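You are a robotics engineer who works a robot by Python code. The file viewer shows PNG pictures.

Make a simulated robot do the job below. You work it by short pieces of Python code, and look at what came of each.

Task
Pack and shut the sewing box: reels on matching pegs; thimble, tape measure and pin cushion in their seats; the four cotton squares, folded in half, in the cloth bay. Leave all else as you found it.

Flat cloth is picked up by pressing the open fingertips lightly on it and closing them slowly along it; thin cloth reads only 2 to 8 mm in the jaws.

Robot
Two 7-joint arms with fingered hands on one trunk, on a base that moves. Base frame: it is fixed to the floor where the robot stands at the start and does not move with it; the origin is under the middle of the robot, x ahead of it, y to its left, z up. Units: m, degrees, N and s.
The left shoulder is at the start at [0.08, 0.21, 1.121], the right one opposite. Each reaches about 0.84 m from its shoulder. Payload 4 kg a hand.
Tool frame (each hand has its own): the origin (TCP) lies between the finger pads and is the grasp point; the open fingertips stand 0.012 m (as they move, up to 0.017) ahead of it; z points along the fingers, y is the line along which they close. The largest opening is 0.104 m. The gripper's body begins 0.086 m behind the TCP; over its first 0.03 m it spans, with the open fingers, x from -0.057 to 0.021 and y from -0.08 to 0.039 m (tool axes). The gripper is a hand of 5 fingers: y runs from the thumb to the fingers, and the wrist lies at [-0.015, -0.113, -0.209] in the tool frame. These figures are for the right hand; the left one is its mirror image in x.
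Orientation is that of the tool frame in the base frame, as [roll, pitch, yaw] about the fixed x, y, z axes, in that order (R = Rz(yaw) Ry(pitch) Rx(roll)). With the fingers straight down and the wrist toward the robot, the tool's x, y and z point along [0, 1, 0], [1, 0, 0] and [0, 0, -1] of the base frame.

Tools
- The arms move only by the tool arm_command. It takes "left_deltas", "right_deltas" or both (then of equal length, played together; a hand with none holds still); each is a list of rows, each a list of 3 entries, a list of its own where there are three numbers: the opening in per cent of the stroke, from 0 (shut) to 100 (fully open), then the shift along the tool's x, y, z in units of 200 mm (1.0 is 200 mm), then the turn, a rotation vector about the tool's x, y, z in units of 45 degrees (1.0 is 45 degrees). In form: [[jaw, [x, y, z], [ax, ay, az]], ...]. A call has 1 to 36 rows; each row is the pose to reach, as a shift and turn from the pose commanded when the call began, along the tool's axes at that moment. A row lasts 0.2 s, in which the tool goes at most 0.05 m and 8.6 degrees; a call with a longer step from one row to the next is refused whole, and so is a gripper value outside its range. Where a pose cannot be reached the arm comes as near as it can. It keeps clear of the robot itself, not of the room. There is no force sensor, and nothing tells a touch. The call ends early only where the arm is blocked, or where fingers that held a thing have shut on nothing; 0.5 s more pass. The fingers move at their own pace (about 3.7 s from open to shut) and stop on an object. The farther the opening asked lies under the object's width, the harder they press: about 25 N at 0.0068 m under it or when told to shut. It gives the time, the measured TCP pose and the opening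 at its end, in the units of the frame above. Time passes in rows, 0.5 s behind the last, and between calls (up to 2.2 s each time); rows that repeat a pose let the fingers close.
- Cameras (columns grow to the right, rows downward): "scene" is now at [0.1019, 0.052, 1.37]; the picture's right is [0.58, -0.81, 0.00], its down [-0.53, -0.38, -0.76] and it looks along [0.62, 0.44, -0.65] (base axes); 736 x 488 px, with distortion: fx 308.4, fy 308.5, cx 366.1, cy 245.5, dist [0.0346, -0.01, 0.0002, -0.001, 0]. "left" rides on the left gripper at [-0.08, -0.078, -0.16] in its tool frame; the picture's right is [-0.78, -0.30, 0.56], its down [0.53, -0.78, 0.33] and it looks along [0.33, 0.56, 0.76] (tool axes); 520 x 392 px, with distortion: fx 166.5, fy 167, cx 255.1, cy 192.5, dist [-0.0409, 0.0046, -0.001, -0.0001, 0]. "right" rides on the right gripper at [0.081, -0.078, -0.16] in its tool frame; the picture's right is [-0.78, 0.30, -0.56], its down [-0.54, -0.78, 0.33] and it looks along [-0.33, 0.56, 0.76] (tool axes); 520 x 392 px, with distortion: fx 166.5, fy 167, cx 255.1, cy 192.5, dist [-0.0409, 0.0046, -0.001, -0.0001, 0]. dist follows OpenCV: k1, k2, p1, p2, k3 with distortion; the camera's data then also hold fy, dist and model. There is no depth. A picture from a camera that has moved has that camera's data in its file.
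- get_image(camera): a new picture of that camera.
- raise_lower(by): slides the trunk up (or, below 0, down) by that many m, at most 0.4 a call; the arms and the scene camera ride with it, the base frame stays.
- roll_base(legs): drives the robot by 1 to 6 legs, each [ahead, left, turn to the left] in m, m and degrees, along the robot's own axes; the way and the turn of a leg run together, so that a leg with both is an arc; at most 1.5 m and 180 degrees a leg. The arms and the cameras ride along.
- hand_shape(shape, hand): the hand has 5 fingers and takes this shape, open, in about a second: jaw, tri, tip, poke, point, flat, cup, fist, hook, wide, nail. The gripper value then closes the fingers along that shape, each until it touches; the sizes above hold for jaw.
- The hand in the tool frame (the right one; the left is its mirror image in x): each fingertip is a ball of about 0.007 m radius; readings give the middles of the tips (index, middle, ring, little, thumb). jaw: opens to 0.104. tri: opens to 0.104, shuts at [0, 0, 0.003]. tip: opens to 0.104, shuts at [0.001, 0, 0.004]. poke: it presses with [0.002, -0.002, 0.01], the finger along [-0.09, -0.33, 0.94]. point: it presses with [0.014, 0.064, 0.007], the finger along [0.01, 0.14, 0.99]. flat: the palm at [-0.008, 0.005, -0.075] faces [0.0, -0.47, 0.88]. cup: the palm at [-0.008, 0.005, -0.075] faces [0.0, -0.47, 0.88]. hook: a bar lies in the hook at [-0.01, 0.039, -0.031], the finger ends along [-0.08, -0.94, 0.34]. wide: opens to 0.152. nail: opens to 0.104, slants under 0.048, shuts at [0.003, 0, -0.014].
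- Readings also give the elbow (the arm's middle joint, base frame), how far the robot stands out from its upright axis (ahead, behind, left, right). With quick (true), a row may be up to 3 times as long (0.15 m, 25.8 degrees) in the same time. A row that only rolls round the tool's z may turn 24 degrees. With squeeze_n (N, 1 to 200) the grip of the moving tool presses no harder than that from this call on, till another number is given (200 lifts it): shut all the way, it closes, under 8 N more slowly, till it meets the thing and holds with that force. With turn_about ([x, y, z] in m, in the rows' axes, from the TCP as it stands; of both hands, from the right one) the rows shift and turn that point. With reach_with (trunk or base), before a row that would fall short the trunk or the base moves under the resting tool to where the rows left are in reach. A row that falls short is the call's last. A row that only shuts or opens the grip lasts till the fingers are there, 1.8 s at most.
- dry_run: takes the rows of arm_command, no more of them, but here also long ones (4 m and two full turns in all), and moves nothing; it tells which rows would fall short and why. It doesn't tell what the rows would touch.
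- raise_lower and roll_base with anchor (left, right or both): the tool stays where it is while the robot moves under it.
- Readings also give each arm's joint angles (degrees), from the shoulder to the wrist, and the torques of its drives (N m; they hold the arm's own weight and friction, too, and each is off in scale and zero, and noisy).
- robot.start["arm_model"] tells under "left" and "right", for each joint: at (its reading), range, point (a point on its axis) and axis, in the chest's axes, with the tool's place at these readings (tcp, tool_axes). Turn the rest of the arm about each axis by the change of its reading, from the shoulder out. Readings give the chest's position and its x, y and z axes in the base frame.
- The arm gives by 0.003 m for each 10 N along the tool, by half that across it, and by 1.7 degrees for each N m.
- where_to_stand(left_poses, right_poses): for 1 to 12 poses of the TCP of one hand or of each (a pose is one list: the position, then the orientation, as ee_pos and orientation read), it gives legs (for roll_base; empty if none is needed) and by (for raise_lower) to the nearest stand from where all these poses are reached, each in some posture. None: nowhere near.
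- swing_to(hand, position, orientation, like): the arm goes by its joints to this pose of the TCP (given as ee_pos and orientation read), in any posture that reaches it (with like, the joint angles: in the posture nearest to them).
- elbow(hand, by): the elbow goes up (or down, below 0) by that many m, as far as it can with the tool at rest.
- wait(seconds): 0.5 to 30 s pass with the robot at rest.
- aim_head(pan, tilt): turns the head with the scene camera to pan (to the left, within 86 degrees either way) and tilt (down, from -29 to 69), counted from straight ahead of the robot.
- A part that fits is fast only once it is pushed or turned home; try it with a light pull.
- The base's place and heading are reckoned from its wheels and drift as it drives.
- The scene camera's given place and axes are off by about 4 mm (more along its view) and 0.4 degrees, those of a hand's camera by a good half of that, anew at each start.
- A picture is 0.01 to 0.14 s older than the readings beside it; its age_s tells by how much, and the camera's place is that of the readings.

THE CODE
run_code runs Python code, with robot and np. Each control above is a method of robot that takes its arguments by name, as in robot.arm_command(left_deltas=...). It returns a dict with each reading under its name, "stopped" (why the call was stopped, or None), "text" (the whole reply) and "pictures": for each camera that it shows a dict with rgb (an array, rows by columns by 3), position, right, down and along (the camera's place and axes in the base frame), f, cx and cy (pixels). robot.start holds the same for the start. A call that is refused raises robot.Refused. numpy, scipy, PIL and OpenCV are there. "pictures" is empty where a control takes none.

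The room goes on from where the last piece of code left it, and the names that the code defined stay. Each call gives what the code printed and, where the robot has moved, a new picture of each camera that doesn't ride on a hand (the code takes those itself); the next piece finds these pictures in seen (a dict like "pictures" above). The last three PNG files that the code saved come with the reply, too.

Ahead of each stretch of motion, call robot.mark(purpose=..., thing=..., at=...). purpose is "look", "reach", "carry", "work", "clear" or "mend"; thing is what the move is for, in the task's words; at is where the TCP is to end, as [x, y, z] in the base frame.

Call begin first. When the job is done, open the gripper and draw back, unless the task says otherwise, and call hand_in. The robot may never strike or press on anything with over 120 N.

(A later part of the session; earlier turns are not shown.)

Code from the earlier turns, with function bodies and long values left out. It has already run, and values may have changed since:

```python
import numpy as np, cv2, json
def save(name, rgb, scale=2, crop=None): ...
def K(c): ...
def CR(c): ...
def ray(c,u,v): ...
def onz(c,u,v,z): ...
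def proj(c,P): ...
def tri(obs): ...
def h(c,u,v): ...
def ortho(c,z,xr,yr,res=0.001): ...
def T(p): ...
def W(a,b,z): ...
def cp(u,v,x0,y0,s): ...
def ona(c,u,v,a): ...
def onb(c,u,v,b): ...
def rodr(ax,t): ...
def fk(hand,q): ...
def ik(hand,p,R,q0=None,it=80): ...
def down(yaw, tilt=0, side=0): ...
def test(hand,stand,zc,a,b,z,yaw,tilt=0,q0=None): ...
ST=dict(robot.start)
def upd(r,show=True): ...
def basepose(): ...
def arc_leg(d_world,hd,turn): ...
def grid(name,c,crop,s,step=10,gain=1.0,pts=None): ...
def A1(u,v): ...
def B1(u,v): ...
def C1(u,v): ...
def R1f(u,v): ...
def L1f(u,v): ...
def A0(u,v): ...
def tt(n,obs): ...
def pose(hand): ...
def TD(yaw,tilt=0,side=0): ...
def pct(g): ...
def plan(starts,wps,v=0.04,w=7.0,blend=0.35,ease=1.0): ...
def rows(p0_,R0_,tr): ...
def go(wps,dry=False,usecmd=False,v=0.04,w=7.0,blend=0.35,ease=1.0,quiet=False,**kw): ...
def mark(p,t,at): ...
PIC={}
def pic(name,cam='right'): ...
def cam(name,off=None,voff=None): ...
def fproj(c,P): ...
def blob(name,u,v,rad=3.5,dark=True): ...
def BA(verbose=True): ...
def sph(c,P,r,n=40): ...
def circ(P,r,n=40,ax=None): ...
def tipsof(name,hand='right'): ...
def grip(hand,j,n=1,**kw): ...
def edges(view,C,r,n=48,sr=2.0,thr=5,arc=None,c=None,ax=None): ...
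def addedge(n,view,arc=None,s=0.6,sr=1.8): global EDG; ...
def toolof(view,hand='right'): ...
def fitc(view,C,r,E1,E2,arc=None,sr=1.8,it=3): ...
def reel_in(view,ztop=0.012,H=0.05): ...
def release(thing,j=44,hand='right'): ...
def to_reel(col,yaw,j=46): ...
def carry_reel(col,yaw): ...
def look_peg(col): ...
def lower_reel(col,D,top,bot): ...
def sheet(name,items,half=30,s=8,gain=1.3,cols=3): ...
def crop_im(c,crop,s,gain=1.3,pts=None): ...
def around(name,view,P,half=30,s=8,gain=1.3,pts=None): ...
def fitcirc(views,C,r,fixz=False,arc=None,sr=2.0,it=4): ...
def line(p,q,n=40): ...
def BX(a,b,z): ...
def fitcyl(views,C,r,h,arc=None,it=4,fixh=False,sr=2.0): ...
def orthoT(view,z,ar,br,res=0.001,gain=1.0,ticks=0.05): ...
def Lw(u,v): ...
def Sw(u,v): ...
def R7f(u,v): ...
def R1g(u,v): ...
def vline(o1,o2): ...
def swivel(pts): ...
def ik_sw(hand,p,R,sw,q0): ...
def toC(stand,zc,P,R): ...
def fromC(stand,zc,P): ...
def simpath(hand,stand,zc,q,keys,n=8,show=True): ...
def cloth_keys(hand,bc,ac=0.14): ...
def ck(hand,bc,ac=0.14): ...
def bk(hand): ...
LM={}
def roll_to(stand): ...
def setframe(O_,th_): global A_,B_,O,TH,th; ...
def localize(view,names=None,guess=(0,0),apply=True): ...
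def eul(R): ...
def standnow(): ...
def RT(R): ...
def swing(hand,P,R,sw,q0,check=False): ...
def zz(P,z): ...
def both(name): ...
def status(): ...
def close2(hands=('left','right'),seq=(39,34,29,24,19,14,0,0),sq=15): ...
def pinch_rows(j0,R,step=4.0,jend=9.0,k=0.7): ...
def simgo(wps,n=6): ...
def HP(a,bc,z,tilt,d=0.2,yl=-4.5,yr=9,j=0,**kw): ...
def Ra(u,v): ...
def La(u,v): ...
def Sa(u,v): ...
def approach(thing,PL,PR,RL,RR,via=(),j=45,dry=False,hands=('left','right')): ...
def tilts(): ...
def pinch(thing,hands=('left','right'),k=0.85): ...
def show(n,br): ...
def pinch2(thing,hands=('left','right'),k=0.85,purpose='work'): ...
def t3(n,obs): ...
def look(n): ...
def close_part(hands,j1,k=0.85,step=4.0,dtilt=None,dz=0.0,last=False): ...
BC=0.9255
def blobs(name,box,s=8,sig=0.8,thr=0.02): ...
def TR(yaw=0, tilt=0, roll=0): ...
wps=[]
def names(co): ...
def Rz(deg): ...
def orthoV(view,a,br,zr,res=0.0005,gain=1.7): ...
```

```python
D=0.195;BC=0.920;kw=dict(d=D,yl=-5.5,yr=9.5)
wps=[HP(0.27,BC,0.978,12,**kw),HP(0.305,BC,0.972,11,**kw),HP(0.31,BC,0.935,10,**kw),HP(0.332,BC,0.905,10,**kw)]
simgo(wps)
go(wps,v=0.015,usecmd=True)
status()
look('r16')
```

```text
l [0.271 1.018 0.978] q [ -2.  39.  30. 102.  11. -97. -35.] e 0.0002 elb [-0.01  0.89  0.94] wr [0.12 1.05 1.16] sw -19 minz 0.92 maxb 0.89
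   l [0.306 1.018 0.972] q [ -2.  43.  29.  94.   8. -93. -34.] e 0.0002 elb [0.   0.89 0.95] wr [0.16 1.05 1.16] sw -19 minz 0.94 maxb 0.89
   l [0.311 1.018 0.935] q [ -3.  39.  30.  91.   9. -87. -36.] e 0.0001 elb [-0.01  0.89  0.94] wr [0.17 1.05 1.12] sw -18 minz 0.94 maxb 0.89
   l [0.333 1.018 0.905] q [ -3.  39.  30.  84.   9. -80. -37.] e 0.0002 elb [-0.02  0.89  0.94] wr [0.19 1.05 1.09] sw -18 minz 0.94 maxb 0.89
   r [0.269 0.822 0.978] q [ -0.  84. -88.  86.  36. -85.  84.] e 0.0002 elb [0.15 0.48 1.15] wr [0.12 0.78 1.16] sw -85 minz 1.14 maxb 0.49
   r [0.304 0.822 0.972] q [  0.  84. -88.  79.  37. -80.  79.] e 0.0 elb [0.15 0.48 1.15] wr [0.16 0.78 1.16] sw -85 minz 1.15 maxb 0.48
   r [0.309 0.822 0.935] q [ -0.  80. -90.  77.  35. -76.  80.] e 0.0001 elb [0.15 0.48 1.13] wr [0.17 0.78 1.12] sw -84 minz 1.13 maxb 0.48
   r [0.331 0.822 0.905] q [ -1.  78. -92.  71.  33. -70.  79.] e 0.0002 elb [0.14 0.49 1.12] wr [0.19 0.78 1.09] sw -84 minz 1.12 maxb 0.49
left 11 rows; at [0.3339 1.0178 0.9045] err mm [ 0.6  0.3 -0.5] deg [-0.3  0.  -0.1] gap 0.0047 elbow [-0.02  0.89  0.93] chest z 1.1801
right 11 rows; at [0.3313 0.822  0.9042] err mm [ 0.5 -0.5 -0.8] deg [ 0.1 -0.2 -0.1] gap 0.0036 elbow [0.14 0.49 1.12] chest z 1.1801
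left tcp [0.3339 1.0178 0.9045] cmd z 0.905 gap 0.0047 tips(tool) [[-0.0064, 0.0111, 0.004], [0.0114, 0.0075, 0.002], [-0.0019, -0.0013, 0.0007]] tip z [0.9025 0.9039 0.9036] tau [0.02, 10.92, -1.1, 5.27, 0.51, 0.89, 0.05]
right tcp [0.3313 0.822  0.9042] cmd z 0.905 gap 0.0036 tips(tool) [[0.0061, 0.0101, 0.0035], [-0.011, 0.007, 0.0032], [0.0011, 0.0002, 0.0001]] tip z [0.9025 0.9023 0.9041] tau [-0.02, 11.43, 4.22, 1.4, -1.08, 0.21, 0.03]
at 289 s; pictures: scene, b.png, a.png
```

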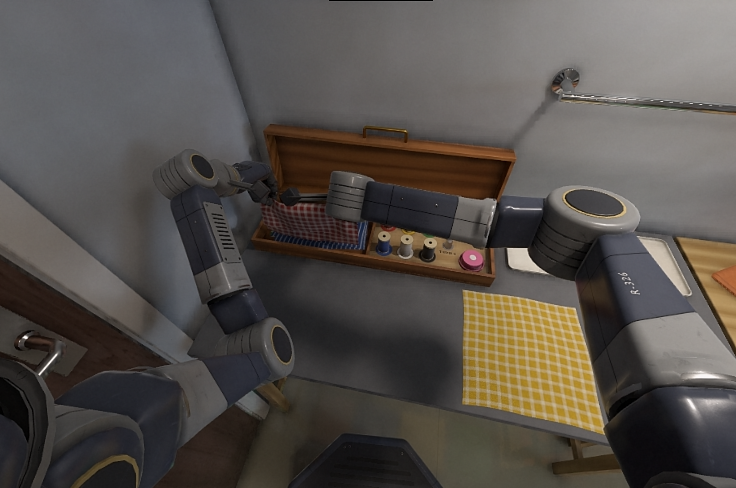

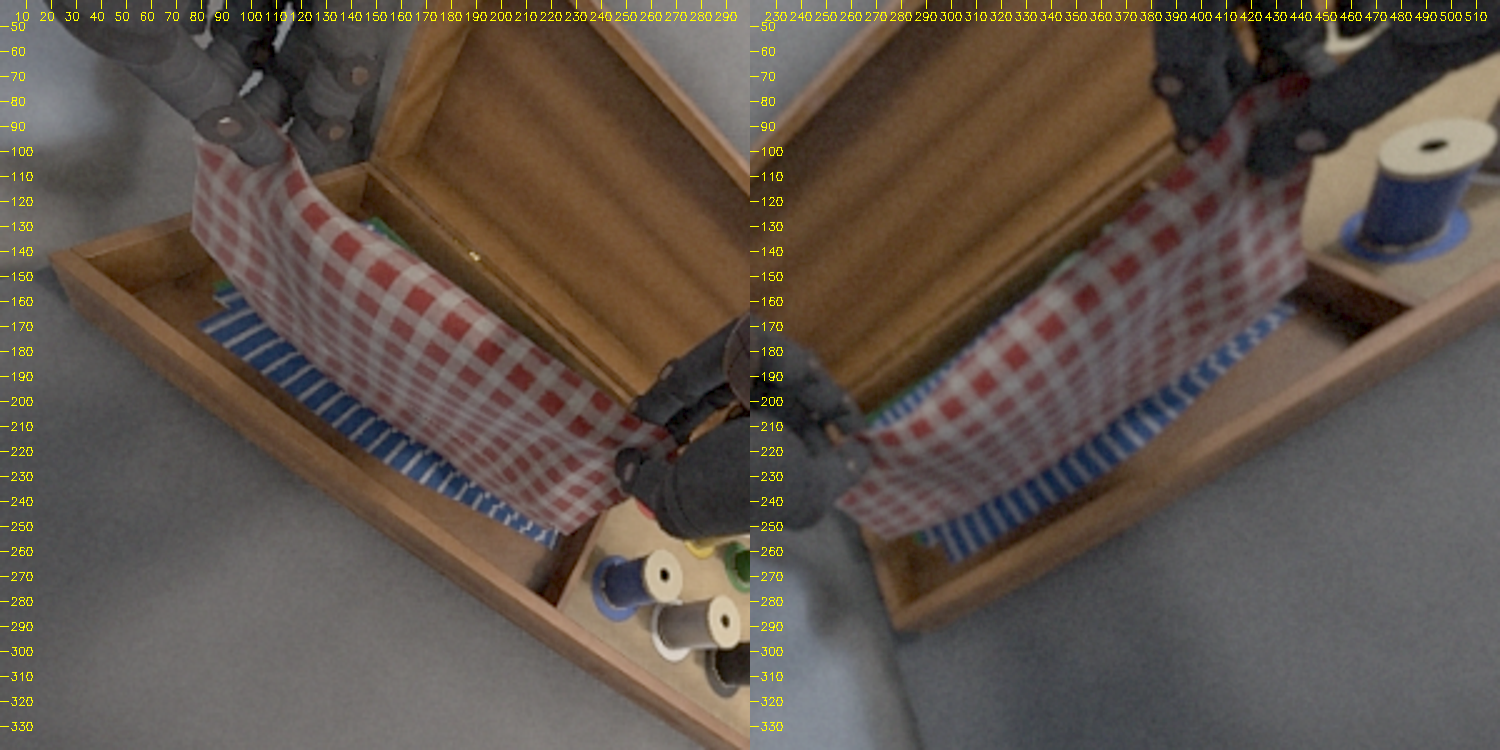

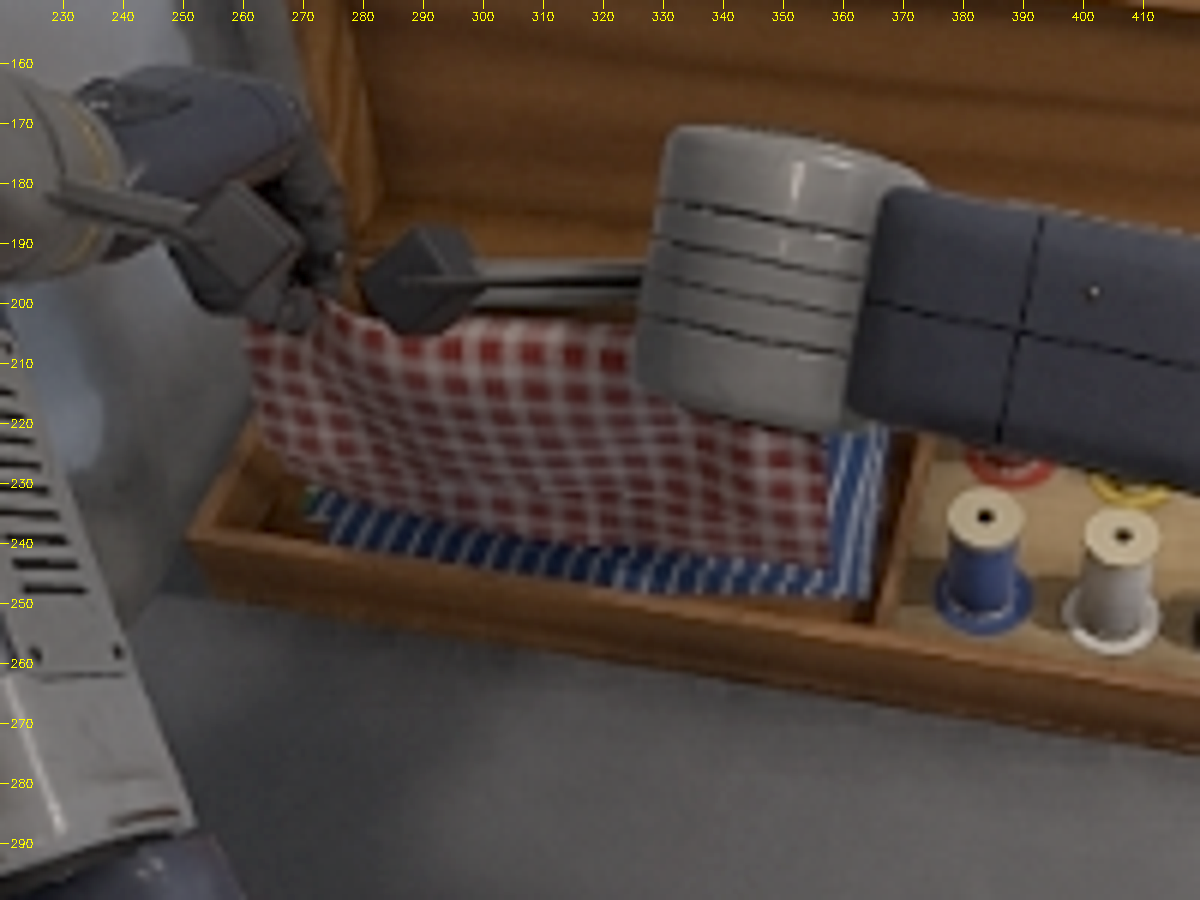

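```python
save('c.png',np.vstack([orthoT(v+'r16',0.776,(0.28,0.43),(0.77,1.10),0.0004,1.7,0.02) for v in 'RLS']),1)
t3('far right corner',[('Rr16',226,253.5),('Sr16',357,243.5)])
t3('near left corner',[('Rr16',76,131),('Sr16',262.5,222)])
```

```text
far right corner [0.3236 0.8042 0.8111] [0.0052, 0.0052]
near left corner [0.3303 1.0524 0.8261] [0.0017, 0.0017]
at 289 s; pictures: c.png
```

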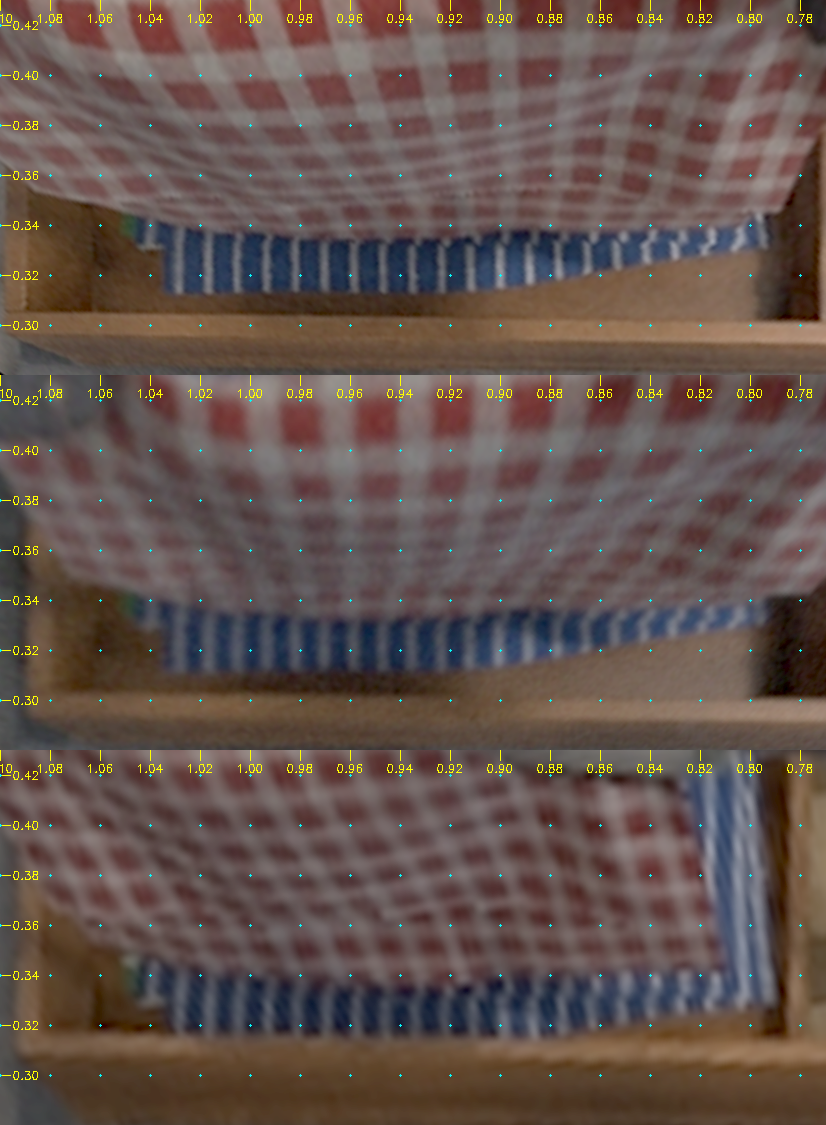

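```python
wps=[HP(0.318,BC,0.932,9,**kw),HP(0.292,BC,0.94,8,**kw),HP(0.296,BC,0.915,8,**kw),HP(0.308,BC,0.898,8,**kw),HP(0.308,BC,0.878,8,**kw)]
go(wps,v=0.01,usecmd=True)
status()
look('r17')
save('c.png',np.vstack([orthoT(v+'r17',0.774,(0.28,0.43),(0.77,1.10),0.0004,1.7,0.02) for v in 'RLS']),1)
```

```text
left 14 rows; at [0.3098 1.0174 0.8783] err mm [ 0.5 -0.1  0.3] deg [-0.3 -0.2 -0.1] gap 0.0047 elbow [-0.04  0.89  0.92] chest z 1.1809
right 14 rows; at [0.3075 0.8221 0.8782] err mm [ 0.8 -0.4  0.2] deg [-0.2  0.  -0.1] gap 0.0036 elbow [0.14 0.49 1.11] chest z 1.1809
left tcp [0.3098 1.0174 0.8783] cmd z 0.878 gap 0.0047 tips(tool) [[-0.0064, 0.0111, 0.004], [0.0114, 0.0075, 0.002], [-0.0019, -0.0013, 0.0007]] tip z [0.876  0.8774 0.8774] tau [0.17, 10.84, -0.95, 5.15, 0.49, 0.83, 0.06]
right tcp [0.3075 0.8221 0.8782] cmd z 0.878 gap 0.0036 tips(tool) [[0.0061, 0.0101, 0.0035], [-0.011, 0.007, 0.0032], [0.0011, 0.0002, 0.0001]] tip z [0.8762 0.876  0.8781] tau [0.12, 10.75, 4.08, 1.46, -1.11, 0.18, 0.05]
at 294 s; pictures: scene, b.png, a.png, c.png
```

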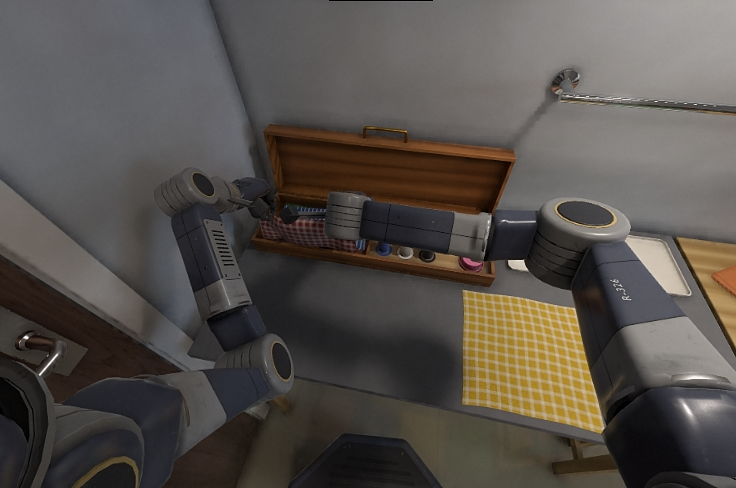

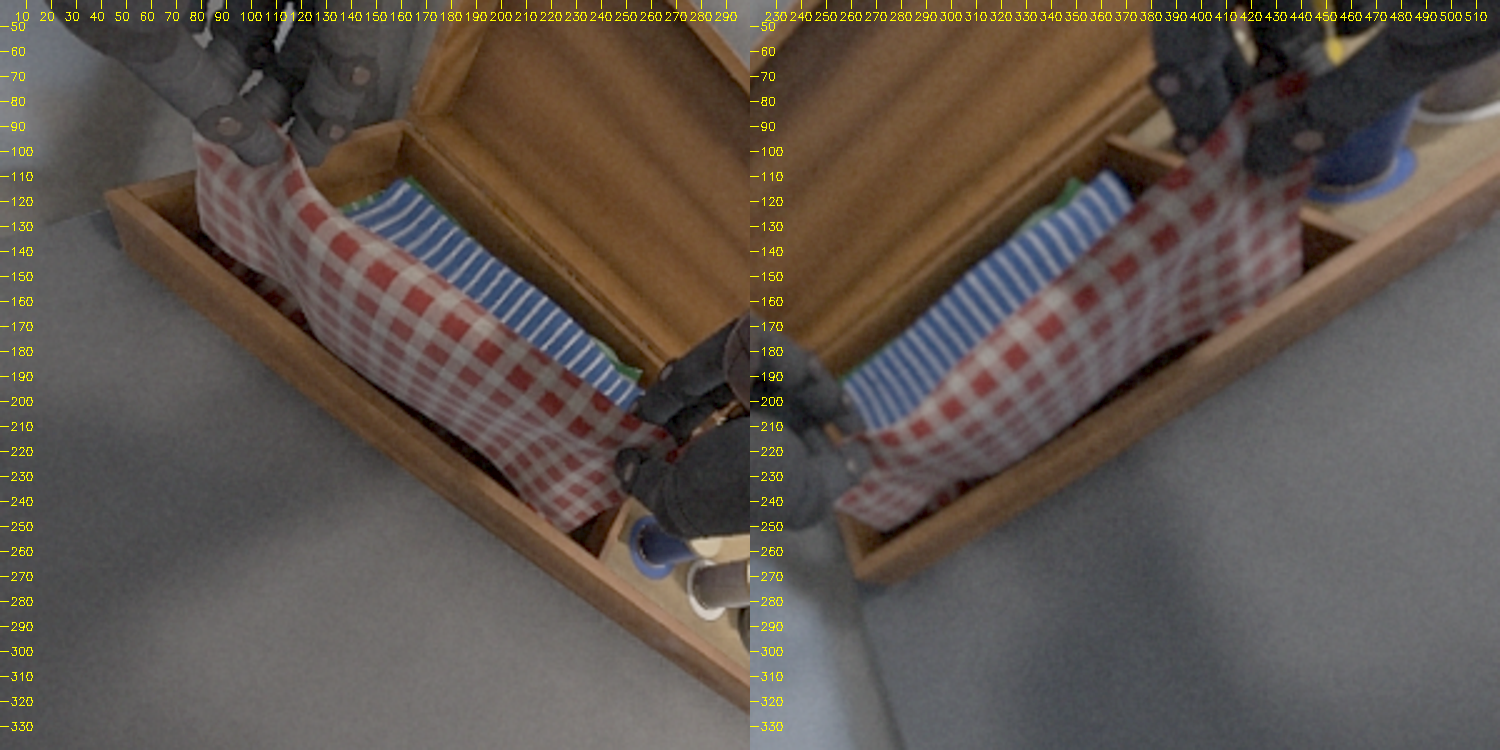

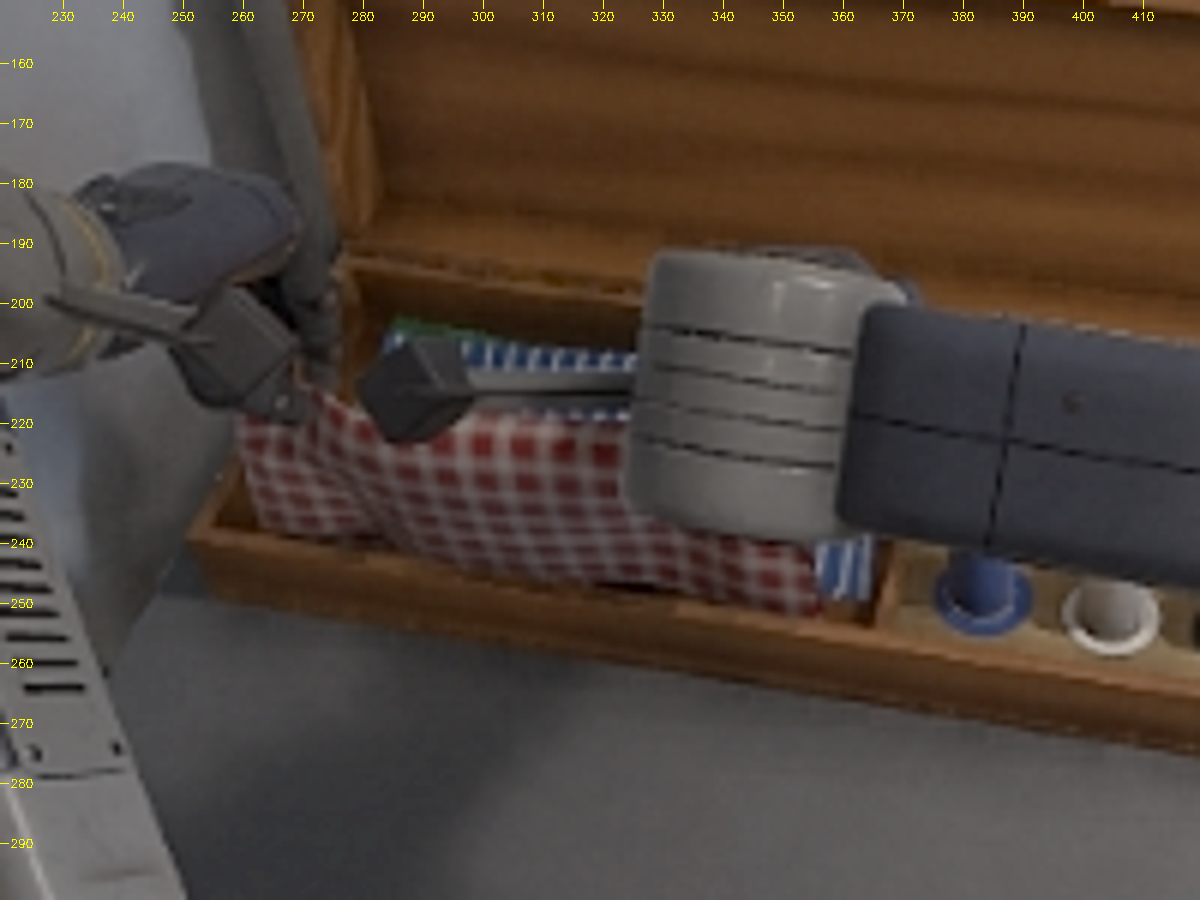

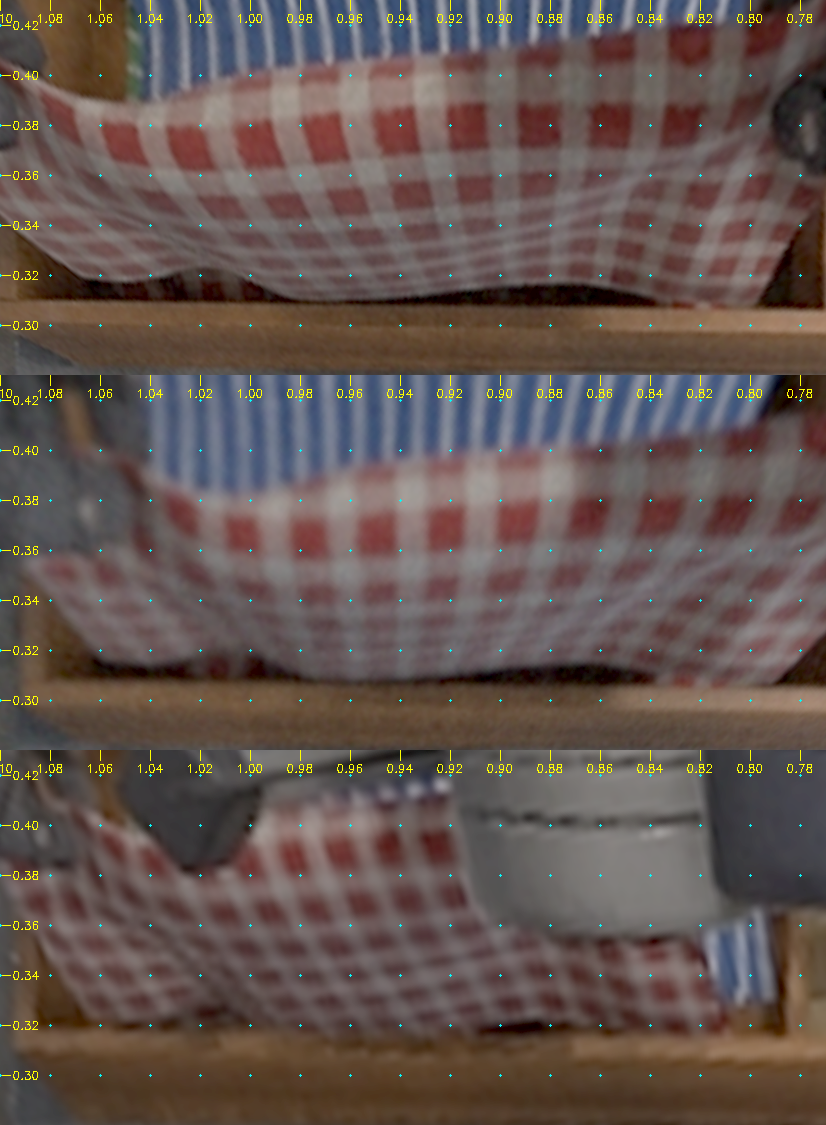

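```python
print({k:np.round(v,4).tolist() for k,v in LM.items()})
print(ST['right_fingertips'])
```

```text
{'red': [0.4141, 0.741, 0.8375], 'yellow': [0.4136, 0.6854, 0.8375], 'green': [0.4121, 0.6298, 0.8375], 'blue': [0.3323, 0.7415, 0.8375], 'white': [0.3326, 0.6861, 0.8375], 'black': [0.332, 0.6308, 0.8375], 'tape': [0.3302, 0.5247, 0.8064]}
[[0.0061, 0.0101, 0.0035], [-0.011, 0.007, 0.0032], [-0.0269, 0.0047, 0.0012], [-0.0426, 0.0062, -0.0115], [0.0011, 0.0002, 0.0001]]
at 294 s; pictures: none, as the robot has not moved
```

```python
wps=[HP(0.314,BC,0.858,7,**kw),HP(0.338,BC,0.835,5,**kw),HP(0.374,BC,0.808,2,**kw)]
go(wps,v=0.014,usecmd=True)
status()
look('r18')
save('c.png',np.vstack([orthoT(v+'r18',0.776,(0.28,0.47),(0.77,1.10),0.0005,1.7,0.02) for v in 'RL']),1)
```

```text
left 9 rows; at [0.3752 1.0176 0.808 ] err mm [-0.1  0.1  0. ] deg [-0.  -0.   0.2] gap 0.0047 elbow [-0.    0.9   0.95] chest z 1.1798
right 9 rows; at [0.3735 0.8221 0.8079] err mm [ 0.7 -0.4 -0.1] deg [-0.1 -0.1 -0. ] gap 0.0036 elbow [0.13 0.52 1.08] chest z 1.1798
left tcp [0.3752 1.0176 0.808 ] cmd z 0.808 gap 0.0047 tips(tool) [[-0.0064, 0.0111, 0.004], [0.0114, 0.0075, 0.002], [-0.0019, -0.0013, 0.0007]] tip z [0.8044 0.8063 0.8073] tau [-0.34, 12.37, -0.68, 6.08, 0.57, 0.75, 0.04]
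right tcp [0.3735 0.8221 0.8079] cmd z 0.808 gap 0.0036 tips(tool) [[0.0067, 0.0105, 0.004], [-0.011, 0.007, 0.0032], [0.0011, 0.0002, 0.0001]] tip z [0.8043 0.805  0.8078] tau [0.28, 12.65, 2.76, 1.87, -0.88, 0.33, 0.07]
at 301 s; pictures: scene, b.png, a.png, c.png
```

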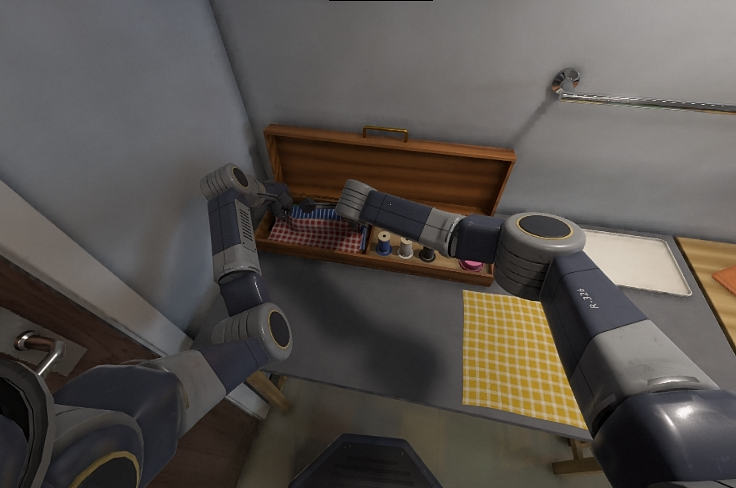

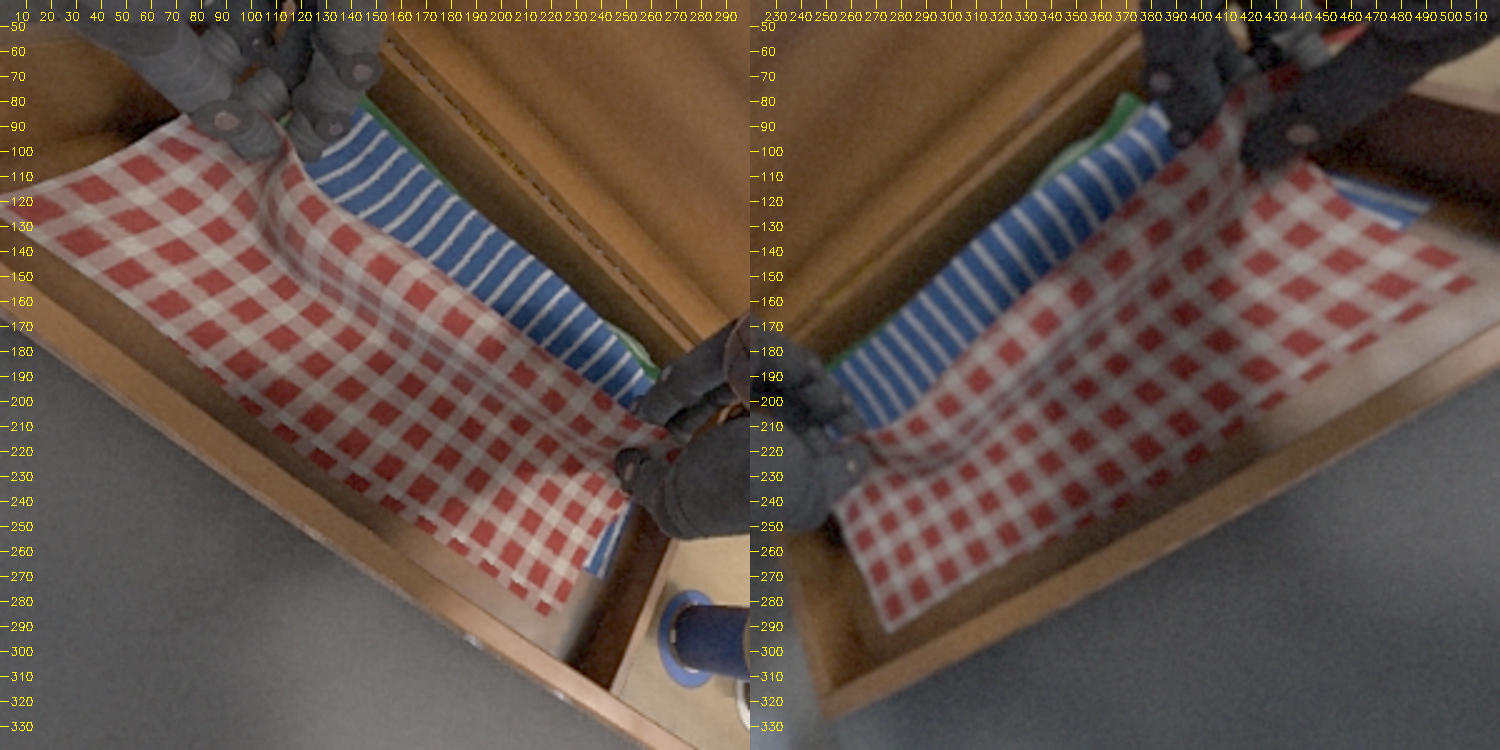

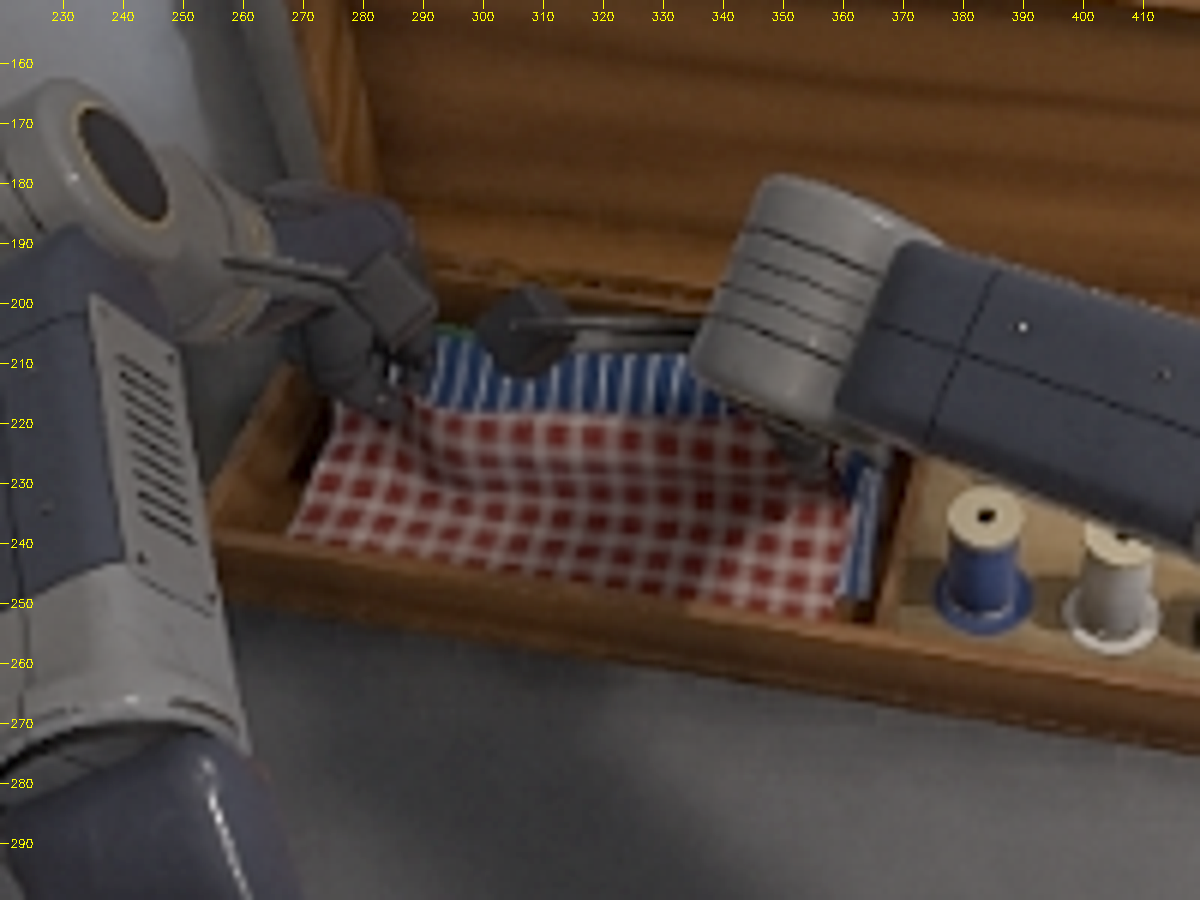

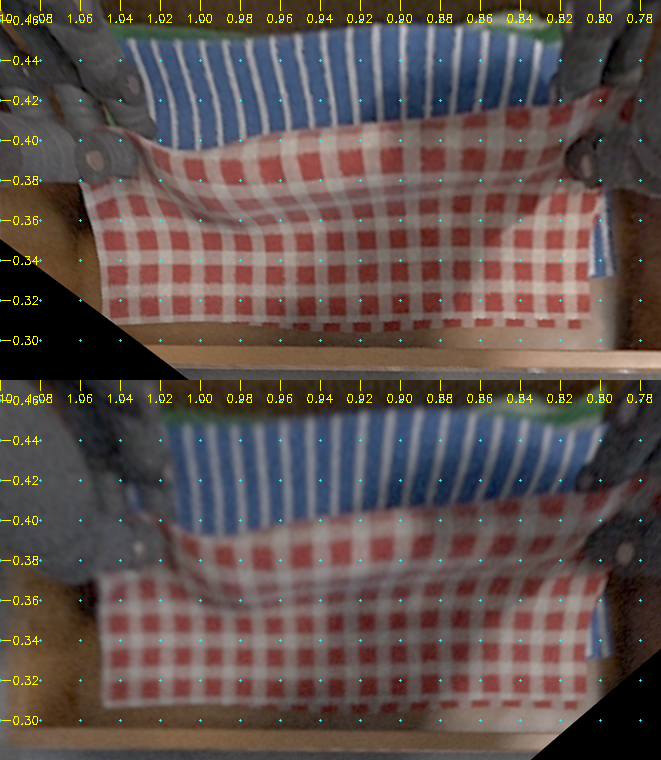

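```python
go([HP(0.386,BC,0.805,0,**kw)],v=0.006,usecmd=True)
mark('clear','red cotton square',W(0.37,BC,0.87))
go([HP(0.396,BC,0.806,0,j=20,n=4,**kw),HP(0.412,BC,0.812,2,j=22,v=0.008,**kw),HP(0.41,BC,0.84,6,j=24,v=0.012,**kw),HP(0.36,BC,0.875,9,j=36,v=0.03,**kw)],usecmd=True)
look('r19')
save('c.png',np.vstack([orthoT(v+'r19',0.778,(0.28,0.47),(0.77,1.10),0.0005,1.7,0.02) for v in 'RL']),1)
```

```text
left 4 rows; at [0.3872 1.0177 0.8046] err mm [-0.   0.2 -0.4] deg [-0.  -0.1 -0.1] gap 0.0047 elbow [0.01 0.9  0.96] chest z 1.1798
right 4 rows; at [0.3856 0.8224 0.8046] err mm [ 0.9 -0.1 -0.4] deg [0.1 0.2 0. ] gap 0.0036 elbow [0.13 0.53 1.08] chest z 1.1798
left 12 rows; at [0.361  1.0175 0.8744] err mm [-0.2  0.  -0.6] deg [ 0.1  0.  -0.1] gap 0.0371 elbow [-0.01  0.89  0.94] chest z 1.1802
right 12 rows; at [0.3596 0.822  0.8749] err mm [ 0.9 -0.5 -0.1] deg [-0.   0.1  0. ] gap 0.0378 elbow [0.14 0.5  1.11] chest z 1.1802
at 308 s; pictures: scene, b.png, a.png, c.png
```

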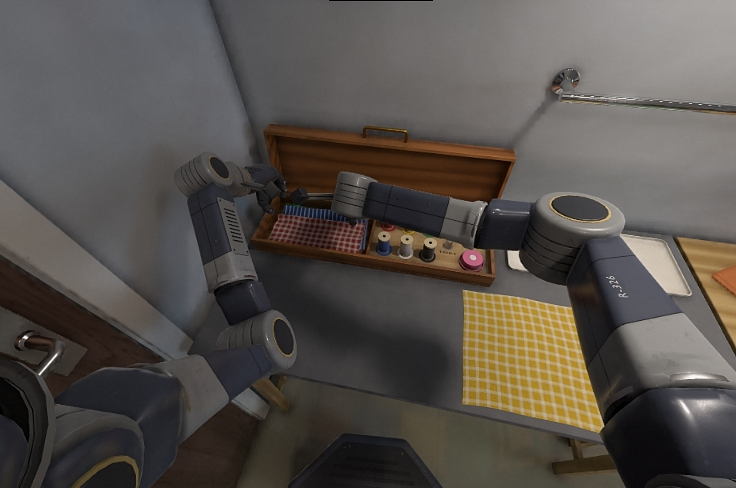

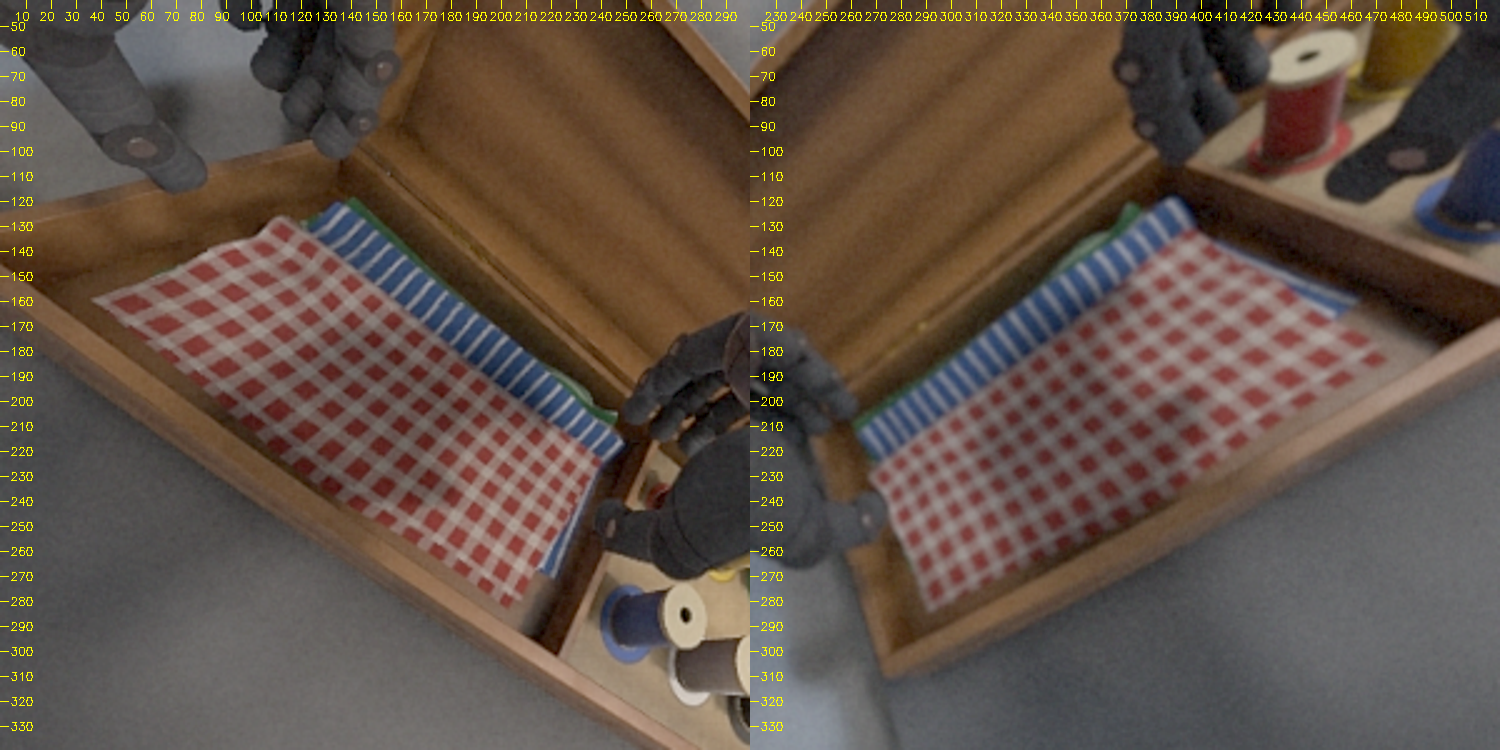

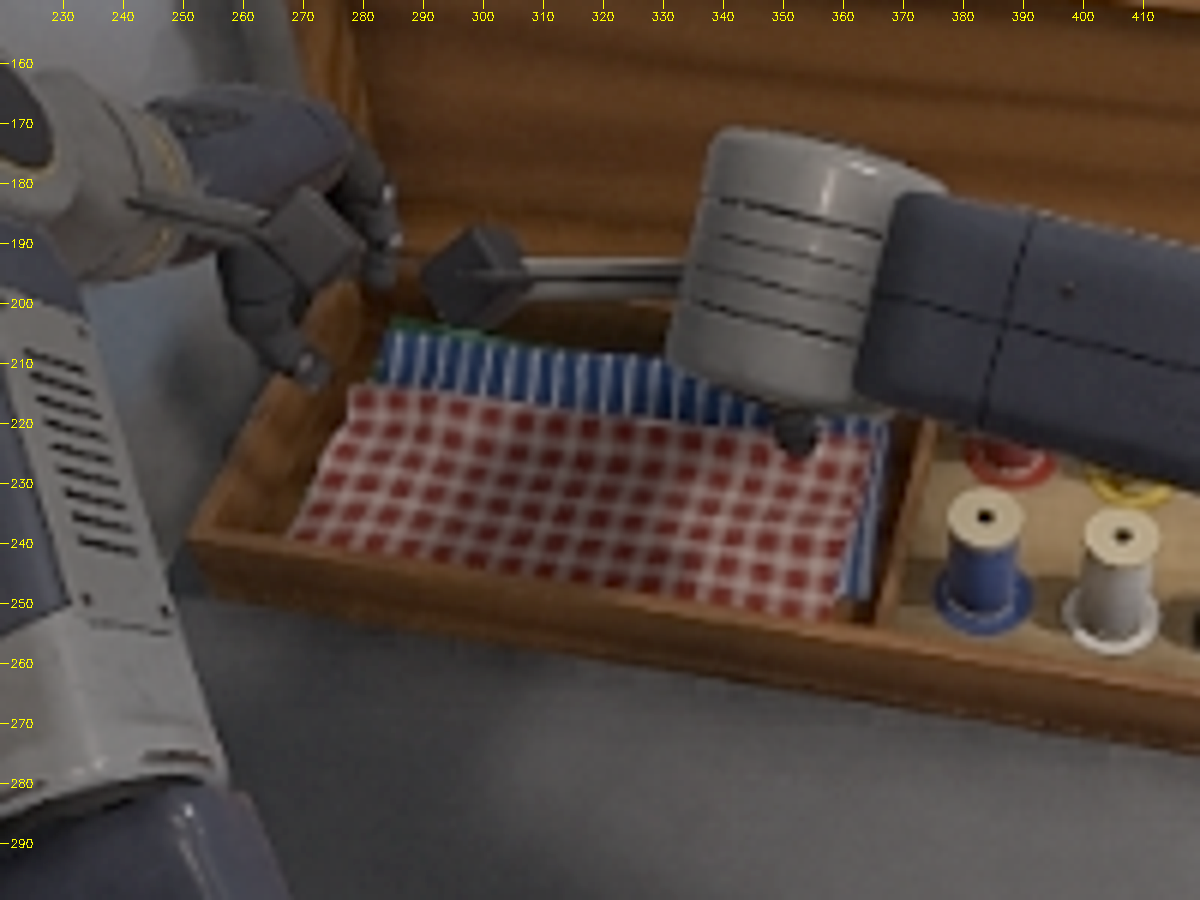

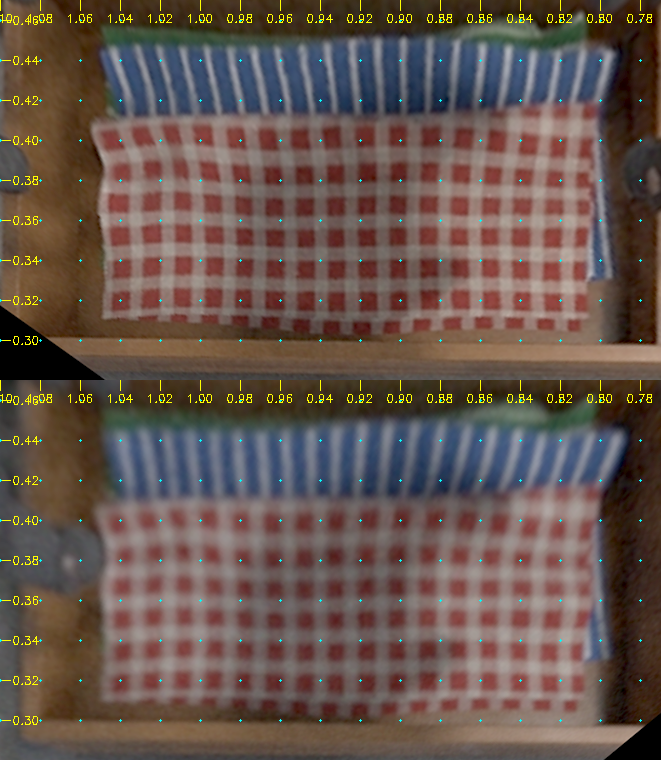

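```python
save('a.png',crop_im(PIC['Rr19'],(30,110,150,190),10,1.7),1)
save('b.png',np.hstack([crop_im(PIC['Rr19'],(180,195,260,290),9,1.7),crop_im(PIC['Lr19'],(255,200,335,295),9,1.7)]),1)
save('c.png',crop_im(PIC['Lr19'],(365,110,485,200),10,1.7),1)
```

```text
at 308 s; pictures: a.png, b.png, c.png
```

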